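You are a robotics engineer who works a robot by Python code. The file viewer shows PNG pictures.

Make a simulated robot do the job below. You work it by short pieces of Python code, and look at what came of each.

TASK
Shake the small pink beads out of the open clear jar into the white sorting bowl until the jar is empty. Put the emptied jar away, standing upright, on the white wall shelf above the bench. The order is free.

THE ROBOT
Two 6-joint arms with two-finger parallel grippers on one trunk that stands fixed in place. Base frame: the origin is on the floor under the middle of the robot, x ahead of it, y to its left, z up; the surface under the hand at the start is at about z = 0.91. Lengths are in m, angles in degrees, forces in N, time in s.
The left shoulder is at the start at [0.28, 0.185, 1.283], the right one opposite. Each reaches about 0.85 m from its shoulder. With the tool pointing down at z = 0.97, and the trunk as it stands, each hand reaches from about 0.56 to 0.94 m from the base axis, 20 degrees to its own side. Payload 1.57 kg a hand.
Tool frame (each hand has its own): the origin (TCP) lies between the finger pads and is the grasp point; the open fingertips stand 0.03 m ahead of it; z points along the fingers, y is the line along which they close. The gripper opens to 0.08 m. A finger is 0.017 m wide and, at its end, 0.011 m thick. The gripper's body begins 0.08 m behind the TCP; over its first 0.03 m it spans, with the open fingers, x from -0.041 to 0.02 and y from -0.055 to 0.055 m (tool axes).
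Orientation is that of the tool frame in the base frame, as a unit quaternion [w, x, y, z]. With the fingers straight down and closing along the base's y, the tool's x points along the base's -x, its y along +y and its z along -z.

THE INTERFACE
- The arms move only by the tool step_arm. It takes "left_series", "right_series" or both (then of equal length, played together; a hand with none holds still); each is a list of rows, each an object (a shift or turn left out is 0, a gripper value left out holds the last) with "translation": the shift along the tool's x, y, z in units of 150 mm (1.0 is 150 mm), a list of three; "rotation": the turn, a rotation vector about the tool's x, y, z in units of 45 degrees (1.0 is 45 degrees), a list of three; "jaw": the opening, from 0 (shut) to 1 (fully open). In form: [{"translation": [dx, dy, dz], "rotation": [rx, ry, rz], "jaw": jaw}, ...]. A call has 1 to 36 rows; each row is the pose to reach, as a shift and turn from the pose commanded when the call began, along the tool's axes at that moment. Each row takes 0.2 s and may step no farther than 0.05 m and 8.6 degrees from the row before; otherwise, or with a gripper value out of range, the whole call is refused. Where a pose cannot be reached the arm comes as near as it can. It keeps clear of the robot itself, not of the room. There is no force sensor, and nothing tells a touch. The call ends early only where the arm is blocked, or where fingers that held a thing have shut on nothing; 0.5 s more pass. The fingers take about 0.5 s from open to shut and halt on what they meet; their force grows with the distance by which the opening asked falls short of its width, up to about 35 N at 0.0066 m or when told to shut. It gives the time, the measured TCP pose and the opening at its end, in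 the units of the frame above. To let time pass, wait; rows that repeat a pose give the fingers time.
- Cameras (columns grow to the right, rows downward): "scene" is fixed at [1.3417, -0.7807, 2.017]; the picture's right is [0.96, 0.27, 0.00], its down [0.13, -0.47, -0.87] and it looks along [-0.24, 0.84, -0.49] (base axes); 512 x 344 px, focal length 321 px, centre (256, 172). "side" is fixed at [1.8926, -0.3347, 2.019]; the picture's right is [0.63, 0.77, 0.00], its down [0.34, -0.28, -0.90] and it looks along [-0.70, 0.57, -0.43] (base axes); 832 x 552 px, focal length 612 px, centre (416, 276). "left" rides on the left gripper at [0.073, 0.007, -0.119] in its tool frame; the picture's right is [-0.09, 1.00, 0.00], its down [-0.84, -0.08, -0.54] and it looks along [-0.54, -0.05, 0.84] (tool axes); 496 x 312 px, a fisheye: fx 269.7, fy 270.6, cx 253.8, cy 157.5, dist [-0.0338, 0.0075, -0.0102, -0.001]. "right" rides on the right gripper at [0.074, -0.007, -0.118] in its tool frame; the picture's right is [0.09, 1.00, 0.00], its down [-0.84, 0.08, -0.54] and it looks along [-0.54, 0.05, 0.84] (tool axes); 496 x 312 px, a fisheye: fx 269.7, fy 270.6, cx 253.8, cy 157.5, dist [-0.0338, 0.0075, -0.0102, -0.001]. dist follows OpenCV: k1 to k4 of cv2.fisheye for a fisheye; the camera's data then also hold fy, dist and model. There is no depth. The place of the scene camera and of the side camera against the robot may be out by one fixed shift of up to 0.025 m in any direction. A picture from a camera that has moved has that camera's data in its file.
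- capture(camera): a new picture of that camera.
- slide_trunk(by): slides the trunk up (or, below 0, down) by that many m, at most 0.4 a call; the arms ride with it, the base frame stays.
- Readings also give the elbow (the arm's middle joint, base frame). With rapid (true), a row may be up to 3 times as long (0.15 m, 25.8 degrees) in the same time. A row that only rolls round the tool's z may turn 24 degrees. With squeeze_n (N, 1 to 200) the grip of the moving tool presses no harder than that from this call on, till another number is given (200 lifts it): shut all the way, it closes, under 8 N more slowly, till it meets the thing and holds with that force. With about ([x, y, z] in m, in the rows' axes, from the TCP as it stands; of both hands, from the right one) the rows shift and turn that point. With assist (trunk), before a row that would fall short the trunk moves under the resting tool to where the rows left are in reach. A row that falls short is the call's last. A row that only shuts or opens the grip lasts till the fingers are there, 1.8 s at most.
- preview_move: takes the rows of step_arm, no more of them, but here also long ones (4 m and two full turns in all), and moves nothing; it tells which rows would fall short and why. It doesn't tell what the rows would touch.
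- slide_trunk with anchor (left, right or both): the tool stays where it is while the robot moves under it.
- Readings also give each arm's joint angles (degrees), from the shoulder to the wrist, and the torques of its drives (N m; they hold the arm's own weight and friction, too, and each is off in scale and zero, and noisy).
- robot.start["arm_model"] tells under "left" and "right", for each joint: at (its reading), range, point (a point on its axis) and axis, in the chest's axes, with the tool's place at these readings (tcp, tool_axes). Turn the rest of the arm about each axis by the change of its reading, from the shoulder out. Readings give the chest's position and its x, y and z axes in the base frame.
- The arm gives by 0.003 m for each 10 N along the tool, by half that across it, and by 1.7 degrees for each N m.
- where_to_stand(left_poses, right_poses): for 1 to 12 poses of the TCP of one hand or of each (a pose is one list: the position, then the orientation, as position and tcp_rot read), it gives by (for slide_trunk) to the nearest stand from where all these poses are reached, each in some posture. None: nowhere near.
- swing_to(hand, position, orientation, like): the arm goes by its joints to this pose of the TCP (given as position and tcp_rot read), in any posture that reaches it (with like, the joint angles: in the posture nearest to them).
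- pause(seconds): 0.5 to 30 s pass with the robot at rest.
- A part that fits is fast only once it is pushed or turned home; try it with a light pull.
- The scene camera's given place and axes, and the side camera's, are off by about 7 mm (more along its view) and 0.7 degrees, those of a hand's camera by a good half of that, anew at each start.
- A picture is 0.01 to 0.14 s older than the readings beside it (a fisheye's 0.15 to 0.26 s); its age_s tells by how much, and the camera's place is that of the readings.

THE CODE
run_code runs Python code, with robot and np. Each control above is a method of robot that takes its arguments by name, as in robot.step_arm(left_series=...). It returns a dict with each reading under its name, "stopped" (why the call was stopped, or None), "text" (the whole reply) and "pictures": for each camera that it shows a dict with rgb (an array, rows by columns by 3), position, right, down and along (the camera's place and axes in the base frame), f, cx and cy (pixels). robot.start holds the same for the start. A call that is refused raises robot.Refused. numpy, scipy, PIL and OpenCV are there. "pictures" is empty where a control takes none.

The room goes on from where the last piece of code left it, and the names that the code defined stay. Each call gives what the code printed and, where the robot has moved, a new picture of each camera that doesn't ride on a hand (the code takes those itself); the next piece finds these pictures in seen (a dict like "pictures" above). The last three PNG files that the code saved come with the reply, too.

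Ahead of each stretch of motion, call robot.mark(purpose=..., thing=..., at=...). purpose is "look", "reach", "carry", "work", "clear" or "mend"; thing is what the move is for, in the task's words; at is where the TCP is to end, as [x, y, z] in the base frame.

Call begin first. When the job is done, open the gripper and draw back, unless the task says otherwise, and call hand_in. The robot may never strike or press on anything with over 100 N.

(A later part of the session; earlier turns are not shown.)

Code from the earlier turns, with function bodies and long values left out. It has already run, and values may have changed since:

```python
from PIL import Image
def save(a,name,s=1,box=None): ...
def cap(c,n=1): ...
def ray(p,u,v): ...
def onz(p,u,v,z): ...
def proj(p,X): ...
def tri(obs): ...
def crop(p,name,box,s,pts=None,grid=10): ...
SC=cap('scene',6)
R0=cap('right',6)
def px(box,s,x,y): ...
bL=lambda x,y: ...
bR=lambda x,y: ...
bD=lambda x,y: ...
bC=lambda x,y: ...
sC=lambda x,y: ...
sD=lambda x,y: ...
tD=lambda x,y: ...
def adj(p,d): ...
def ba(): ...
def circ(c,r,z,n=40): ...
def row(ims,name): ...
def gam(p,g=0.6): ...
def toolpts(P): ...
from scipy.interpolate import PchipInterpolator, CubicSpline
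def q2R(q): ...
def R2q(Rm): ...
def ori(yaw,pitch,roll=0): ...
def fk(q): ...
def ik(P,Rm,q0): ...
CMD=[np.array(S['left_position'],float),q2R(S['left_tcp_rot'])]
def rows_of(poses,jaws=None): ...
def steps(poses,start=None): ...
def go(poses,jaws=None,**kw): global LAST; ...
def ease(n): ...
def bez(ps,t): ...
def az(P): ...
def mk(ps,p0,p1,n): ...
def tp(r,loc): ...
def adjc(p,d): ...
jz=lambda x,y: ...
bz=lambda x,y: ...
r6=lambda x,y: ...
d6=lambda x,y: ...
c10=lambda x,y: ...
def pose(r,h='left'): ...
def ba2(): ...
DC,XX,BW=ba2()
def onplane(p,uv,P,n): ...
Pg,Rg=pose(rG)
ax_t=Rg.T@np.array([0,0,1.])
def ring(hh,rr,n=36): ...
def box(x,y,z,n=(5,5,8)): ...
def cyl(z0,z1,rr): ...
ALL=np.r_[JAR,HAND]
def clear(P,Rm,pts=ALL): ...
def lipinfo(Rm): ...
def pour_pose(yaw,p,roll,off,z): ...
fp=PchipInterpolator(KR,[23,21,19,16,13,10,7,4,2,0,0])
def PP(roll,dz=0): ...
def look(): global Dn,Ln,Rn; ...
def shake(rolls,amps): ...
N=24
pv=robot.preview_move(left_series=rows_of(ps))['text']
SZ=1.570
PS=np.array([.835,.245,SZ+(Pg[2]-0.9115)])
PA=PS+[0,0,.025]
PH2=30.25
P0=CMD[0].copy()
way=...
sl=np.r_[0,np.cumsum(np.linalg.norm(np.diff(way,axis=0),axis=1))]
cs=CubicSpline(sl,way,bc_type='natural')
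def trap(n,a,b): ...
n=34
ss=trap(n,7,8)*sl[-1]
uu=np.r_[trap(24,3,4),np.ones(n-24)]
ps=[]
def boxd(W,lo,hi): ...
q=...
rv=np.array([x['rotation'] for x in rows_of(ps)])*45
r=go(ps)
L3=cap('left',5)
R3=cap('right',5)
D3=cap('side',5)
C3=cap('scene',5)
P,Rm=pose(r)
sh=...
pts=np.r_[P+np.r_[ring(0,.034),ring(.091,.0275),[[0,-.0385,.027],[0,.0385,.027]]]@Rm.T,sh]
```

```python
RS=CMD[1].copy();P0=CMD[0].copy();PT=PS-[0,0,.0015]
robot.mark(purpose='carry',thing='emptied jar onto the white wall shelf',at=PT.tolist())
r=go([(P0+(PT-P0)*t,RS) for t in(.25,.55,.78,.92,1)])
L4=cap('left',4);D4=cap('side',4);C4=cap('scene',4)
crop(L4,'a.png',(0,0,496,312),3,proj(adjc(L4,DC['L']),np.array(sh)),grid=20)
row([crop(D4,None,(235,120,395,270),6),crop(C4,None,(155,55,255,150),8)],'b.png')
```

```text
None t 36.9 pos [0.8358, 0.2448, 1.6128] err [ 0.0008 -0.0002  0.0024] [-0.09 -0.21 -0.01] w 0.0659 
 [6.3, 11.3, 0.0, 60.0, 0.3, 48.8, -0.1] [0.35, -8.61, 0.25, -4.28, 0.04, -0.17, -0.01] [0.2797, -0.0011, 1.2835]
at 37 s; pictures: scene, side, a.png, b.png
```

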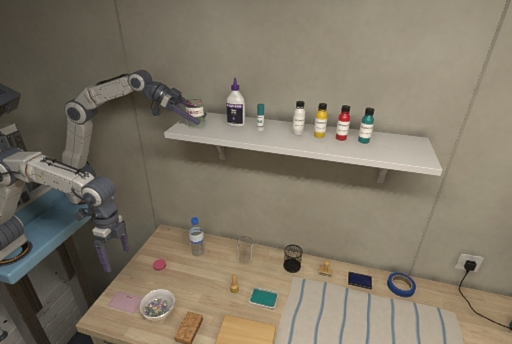

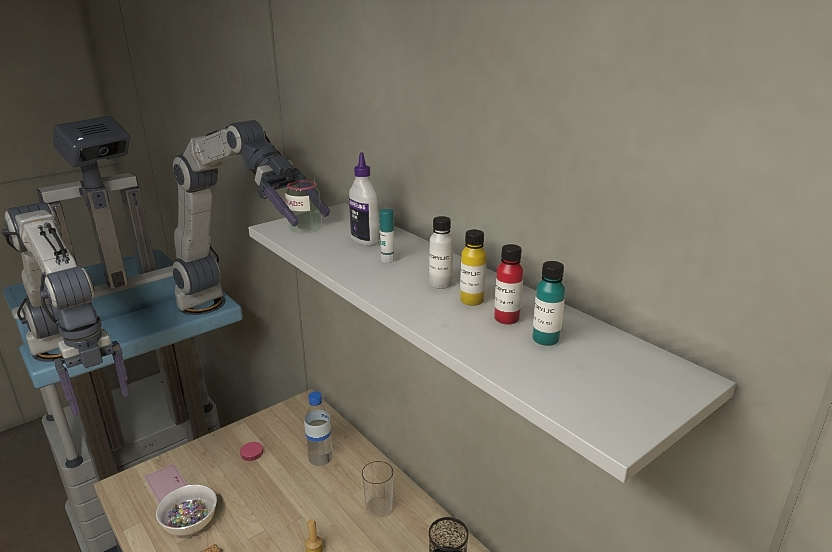

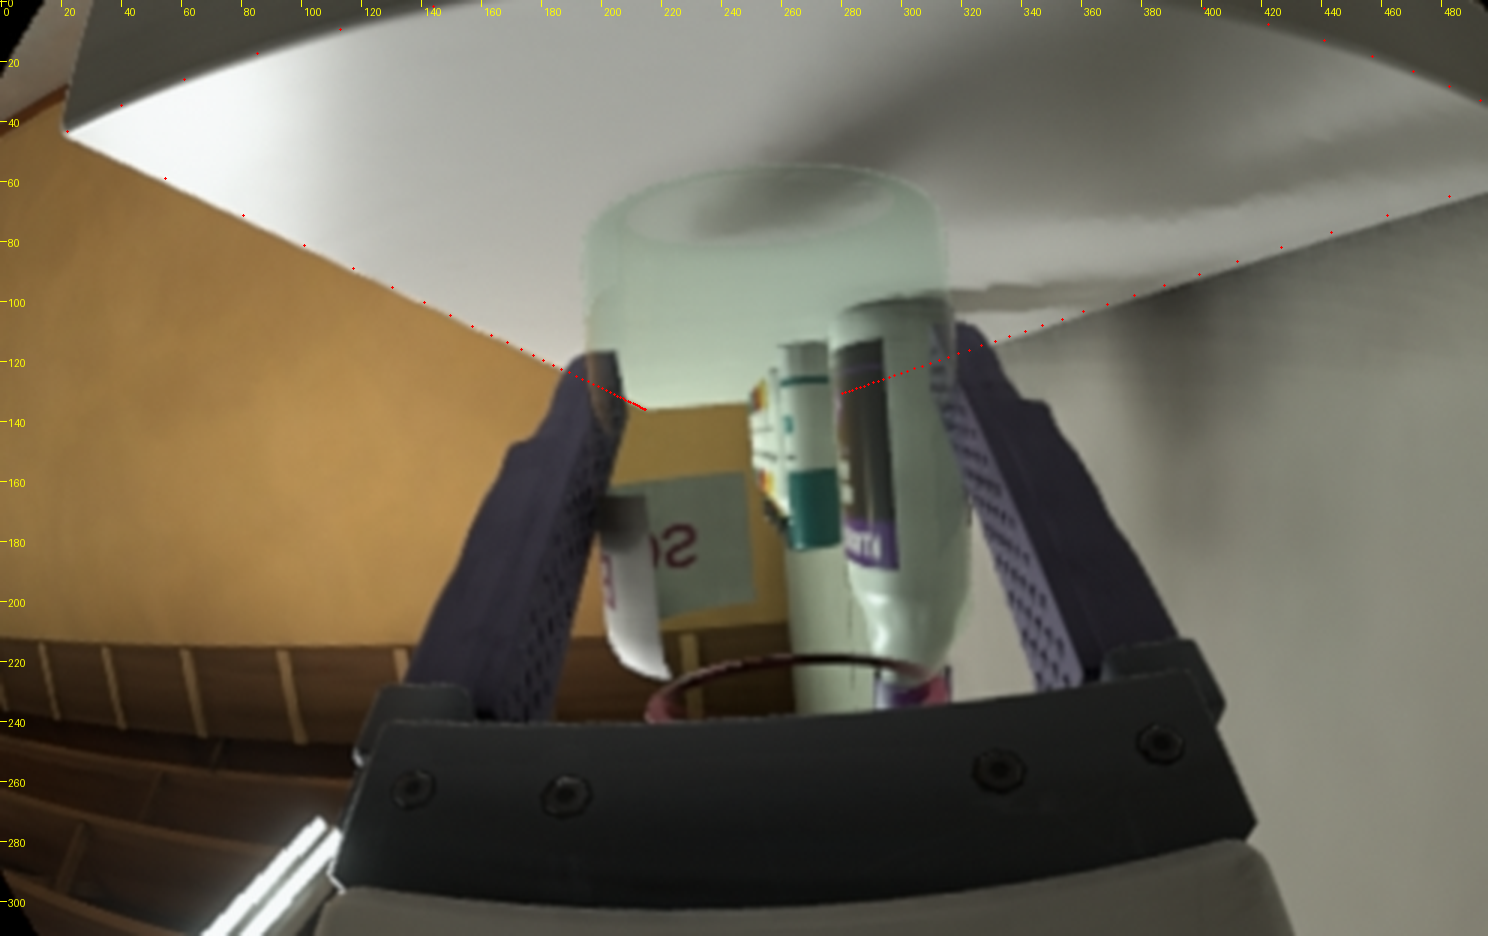

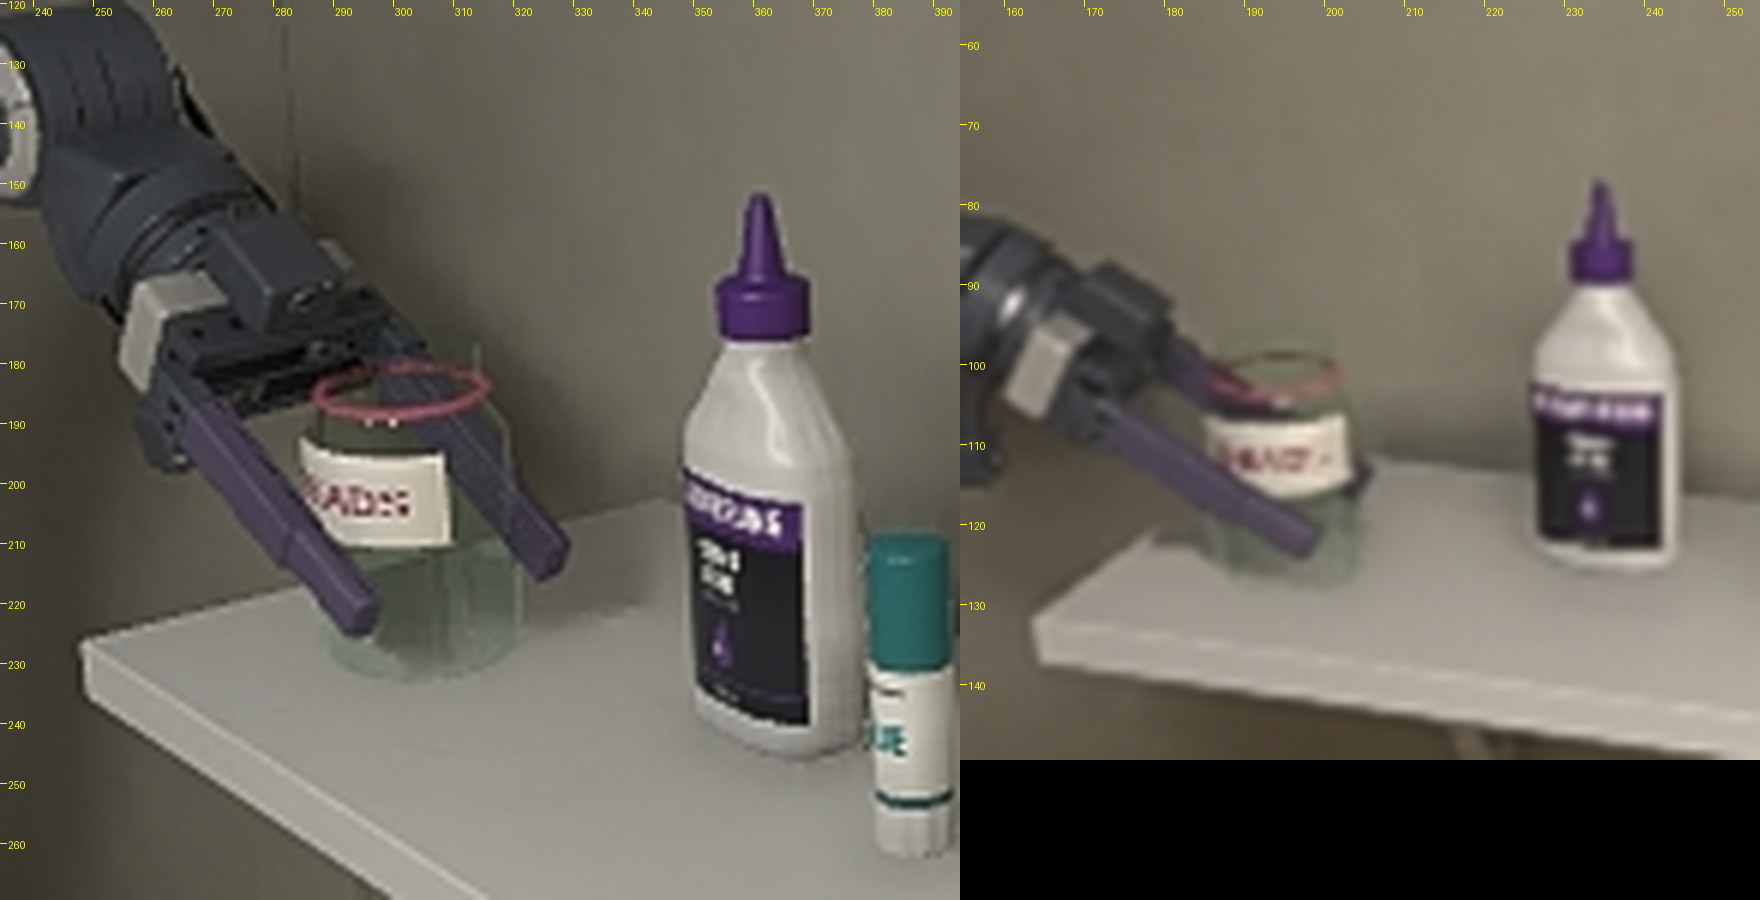

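```python
P0=CMD[0].copy();PE=P0-RS[:,2]*0.16
ps=[(P0,RS)]+[(P0+(PE-P0)*t,RS) for t in ease(8)]
pv=robot.preview_move(left_series=rows_of(ps))['text'];print(pv);assert 'every row' in pv
robot.mark(purpose='clear',thing='emptied jar on the white wall shelf',at=PE.tolist())
r=go(ps,[1]*9)
L5=cap('left',4);D5=cap('side',6);C5=cap('scene',6);R5=cap('right',6)
crop(L5['rgb'][::-1,::-1].copy(),'a.png',(0,0,496,312),2.5,grid=0)
row([crop(D5,None,(215,110,405,280),4.5),crop(D5,None,(90,390,330,552),4.5)],'b.png')
def df(a,b):
    a=a['rgb'].astype(float);b=b['rgb'].astype(float);b*=a.mean()/b.mean();return np.clip(np.abs(a-b)*5,0,255).astype(np.uint8)
row([Image.fromarray(df(R0,R5)).resize((992,624)),Image.fromarray(df(SC,C5)).resize((1024,688))],'c.png')
```

```text
every row is in reach
None t 39.4 pos [0.6974, 0.2303, 1.692] err [-0.0002  0.0002  0.001 ] [-0.09 -0.21 -0.01] w 0.0801 
 [6.3, -5.7, 0.0, 62.1, 0.2, 63.7, -0.1] [0.37, -4.89, 0.33, -5.24, 0.04, -0.83, -0.02] [0.2797, -0.0011, 1.2833]
at 39 s; pictures: scene, side, a.png, b.png
```

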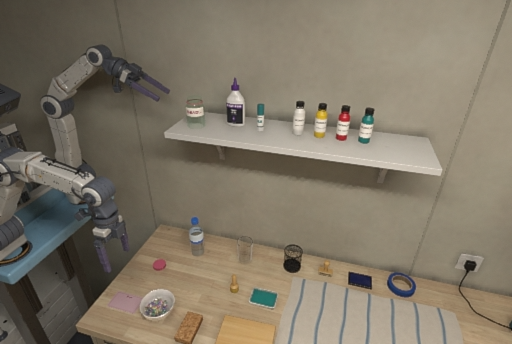

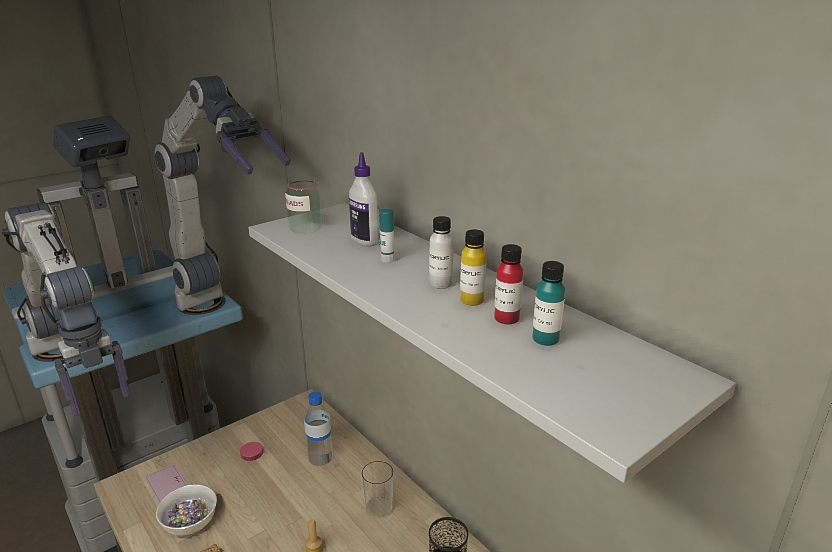

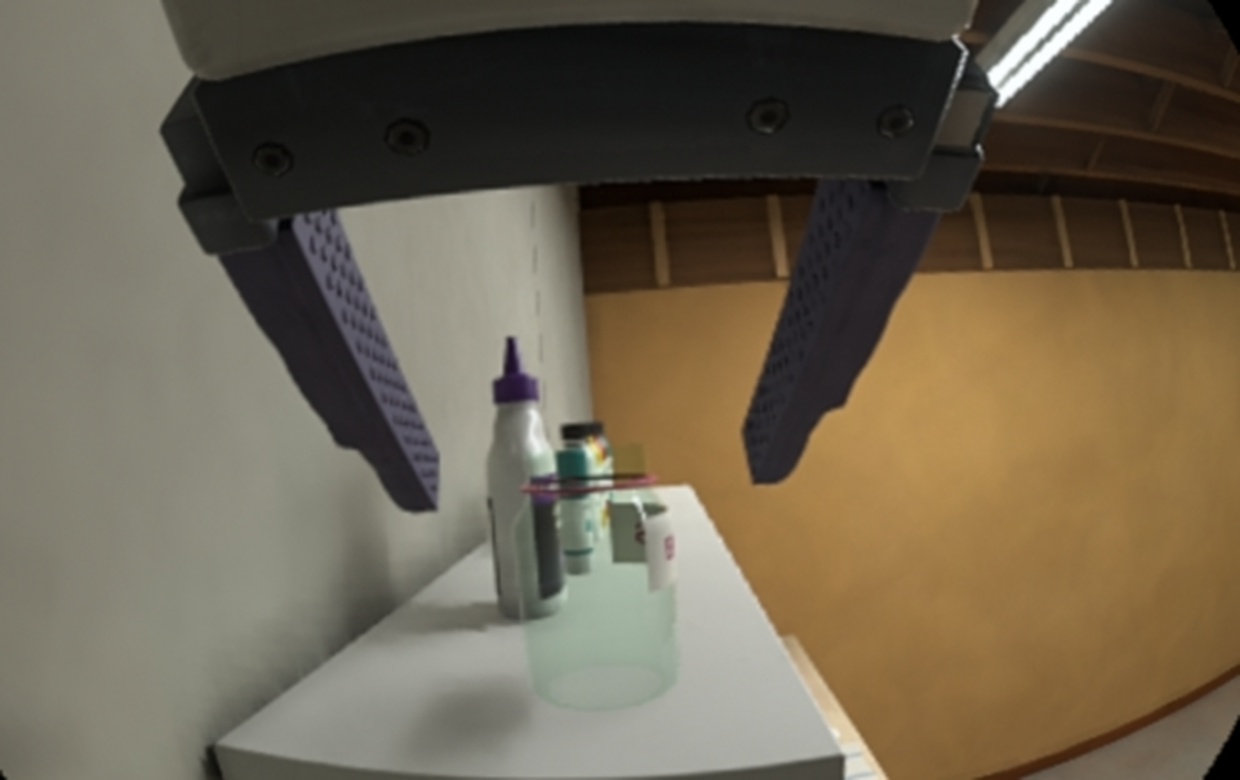

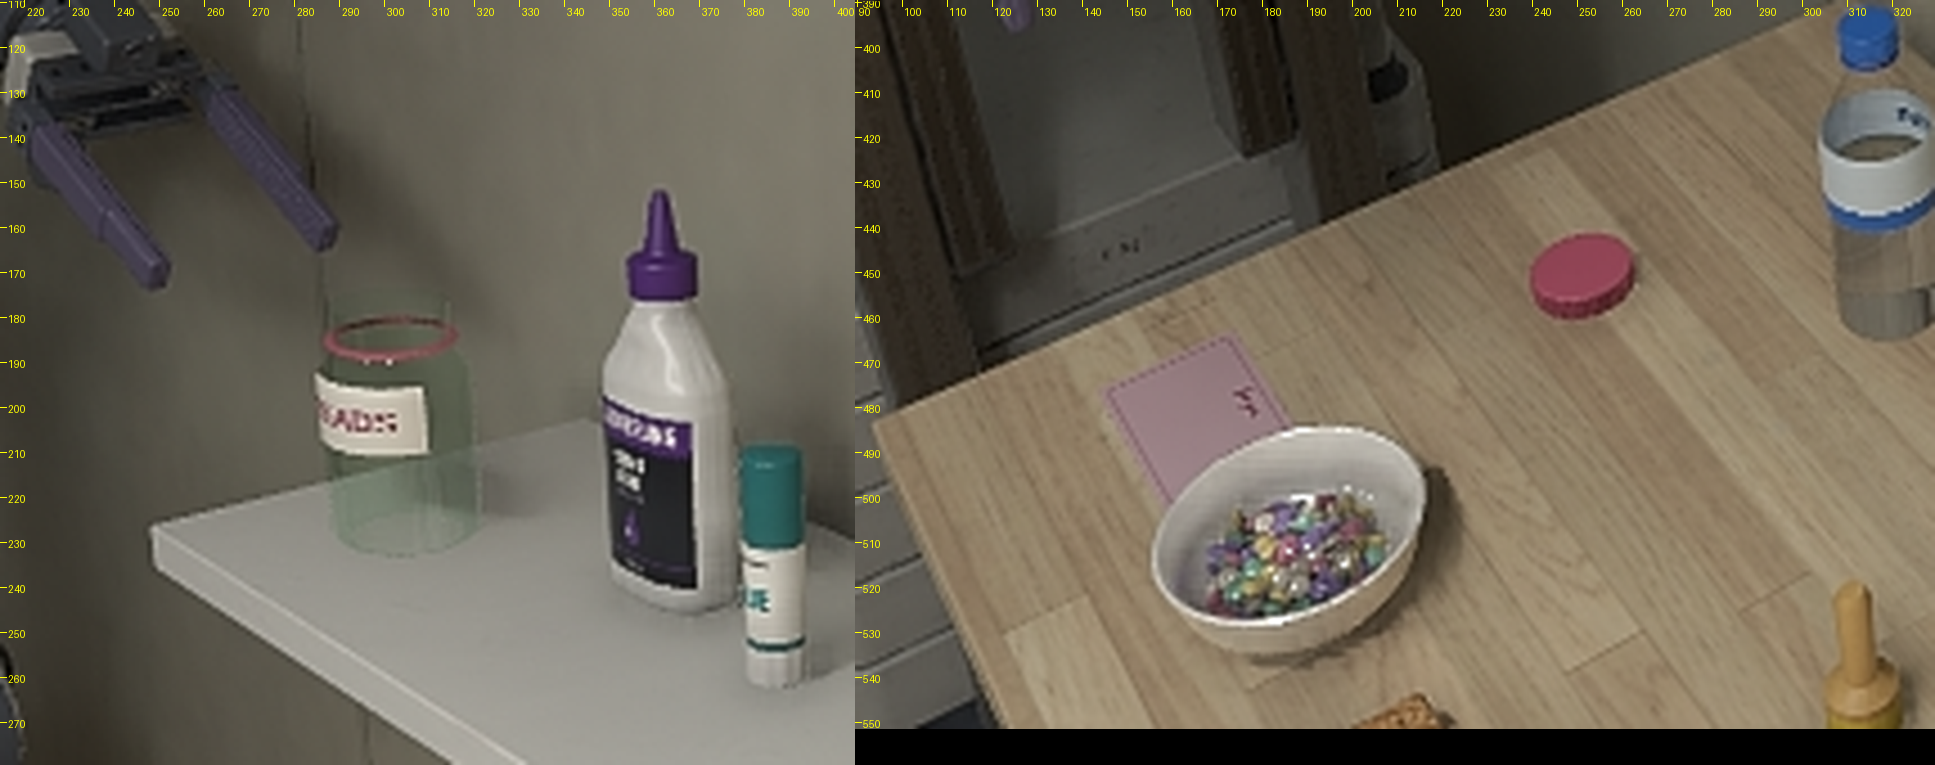

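```python
Image.fromarray(df(R0,R5)).resize((992,624),Image.NEAREST).save('d.png');Image.fromarray(df(SC,C5)).resize((1024,688),Image.NEAREST).save('e.png')
```

```text
at 39 s; pictures: d.png, e.png
```

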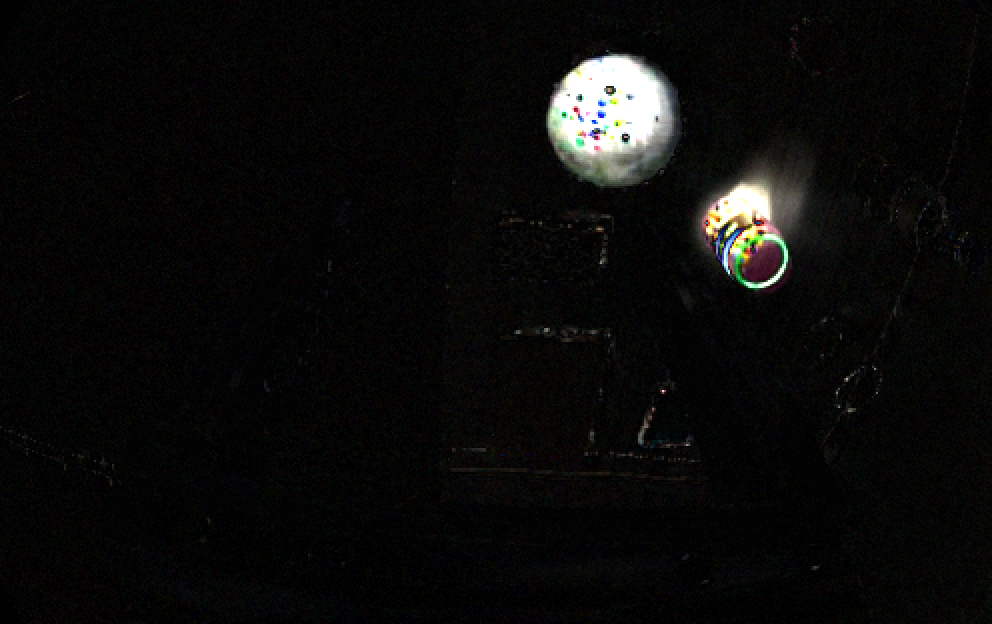

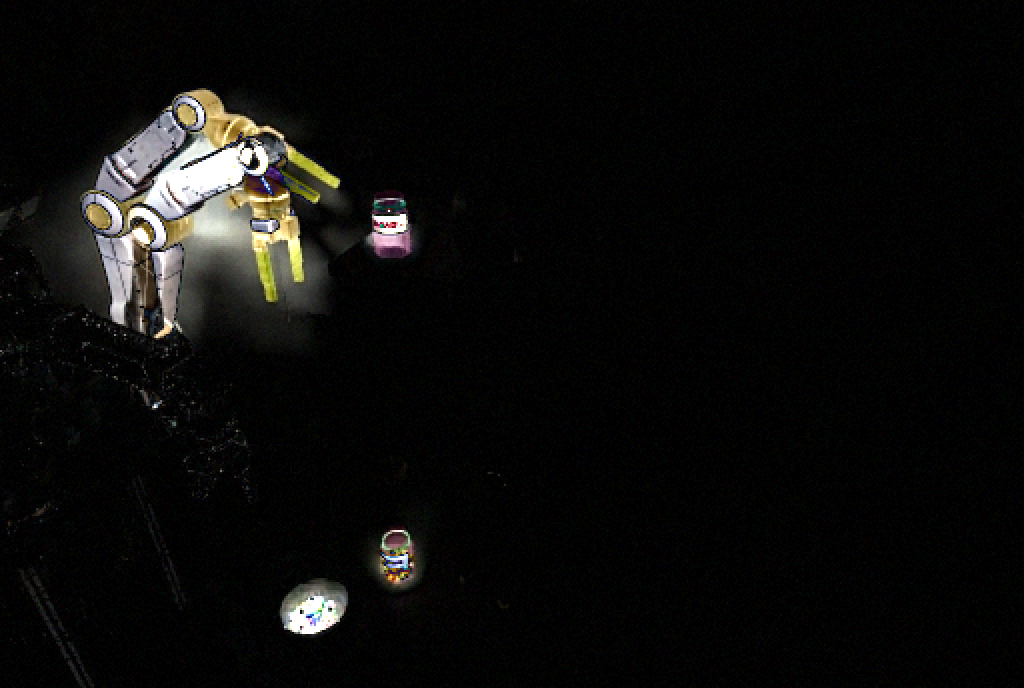

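Request:
hand_in()

```text
Handed in.
```

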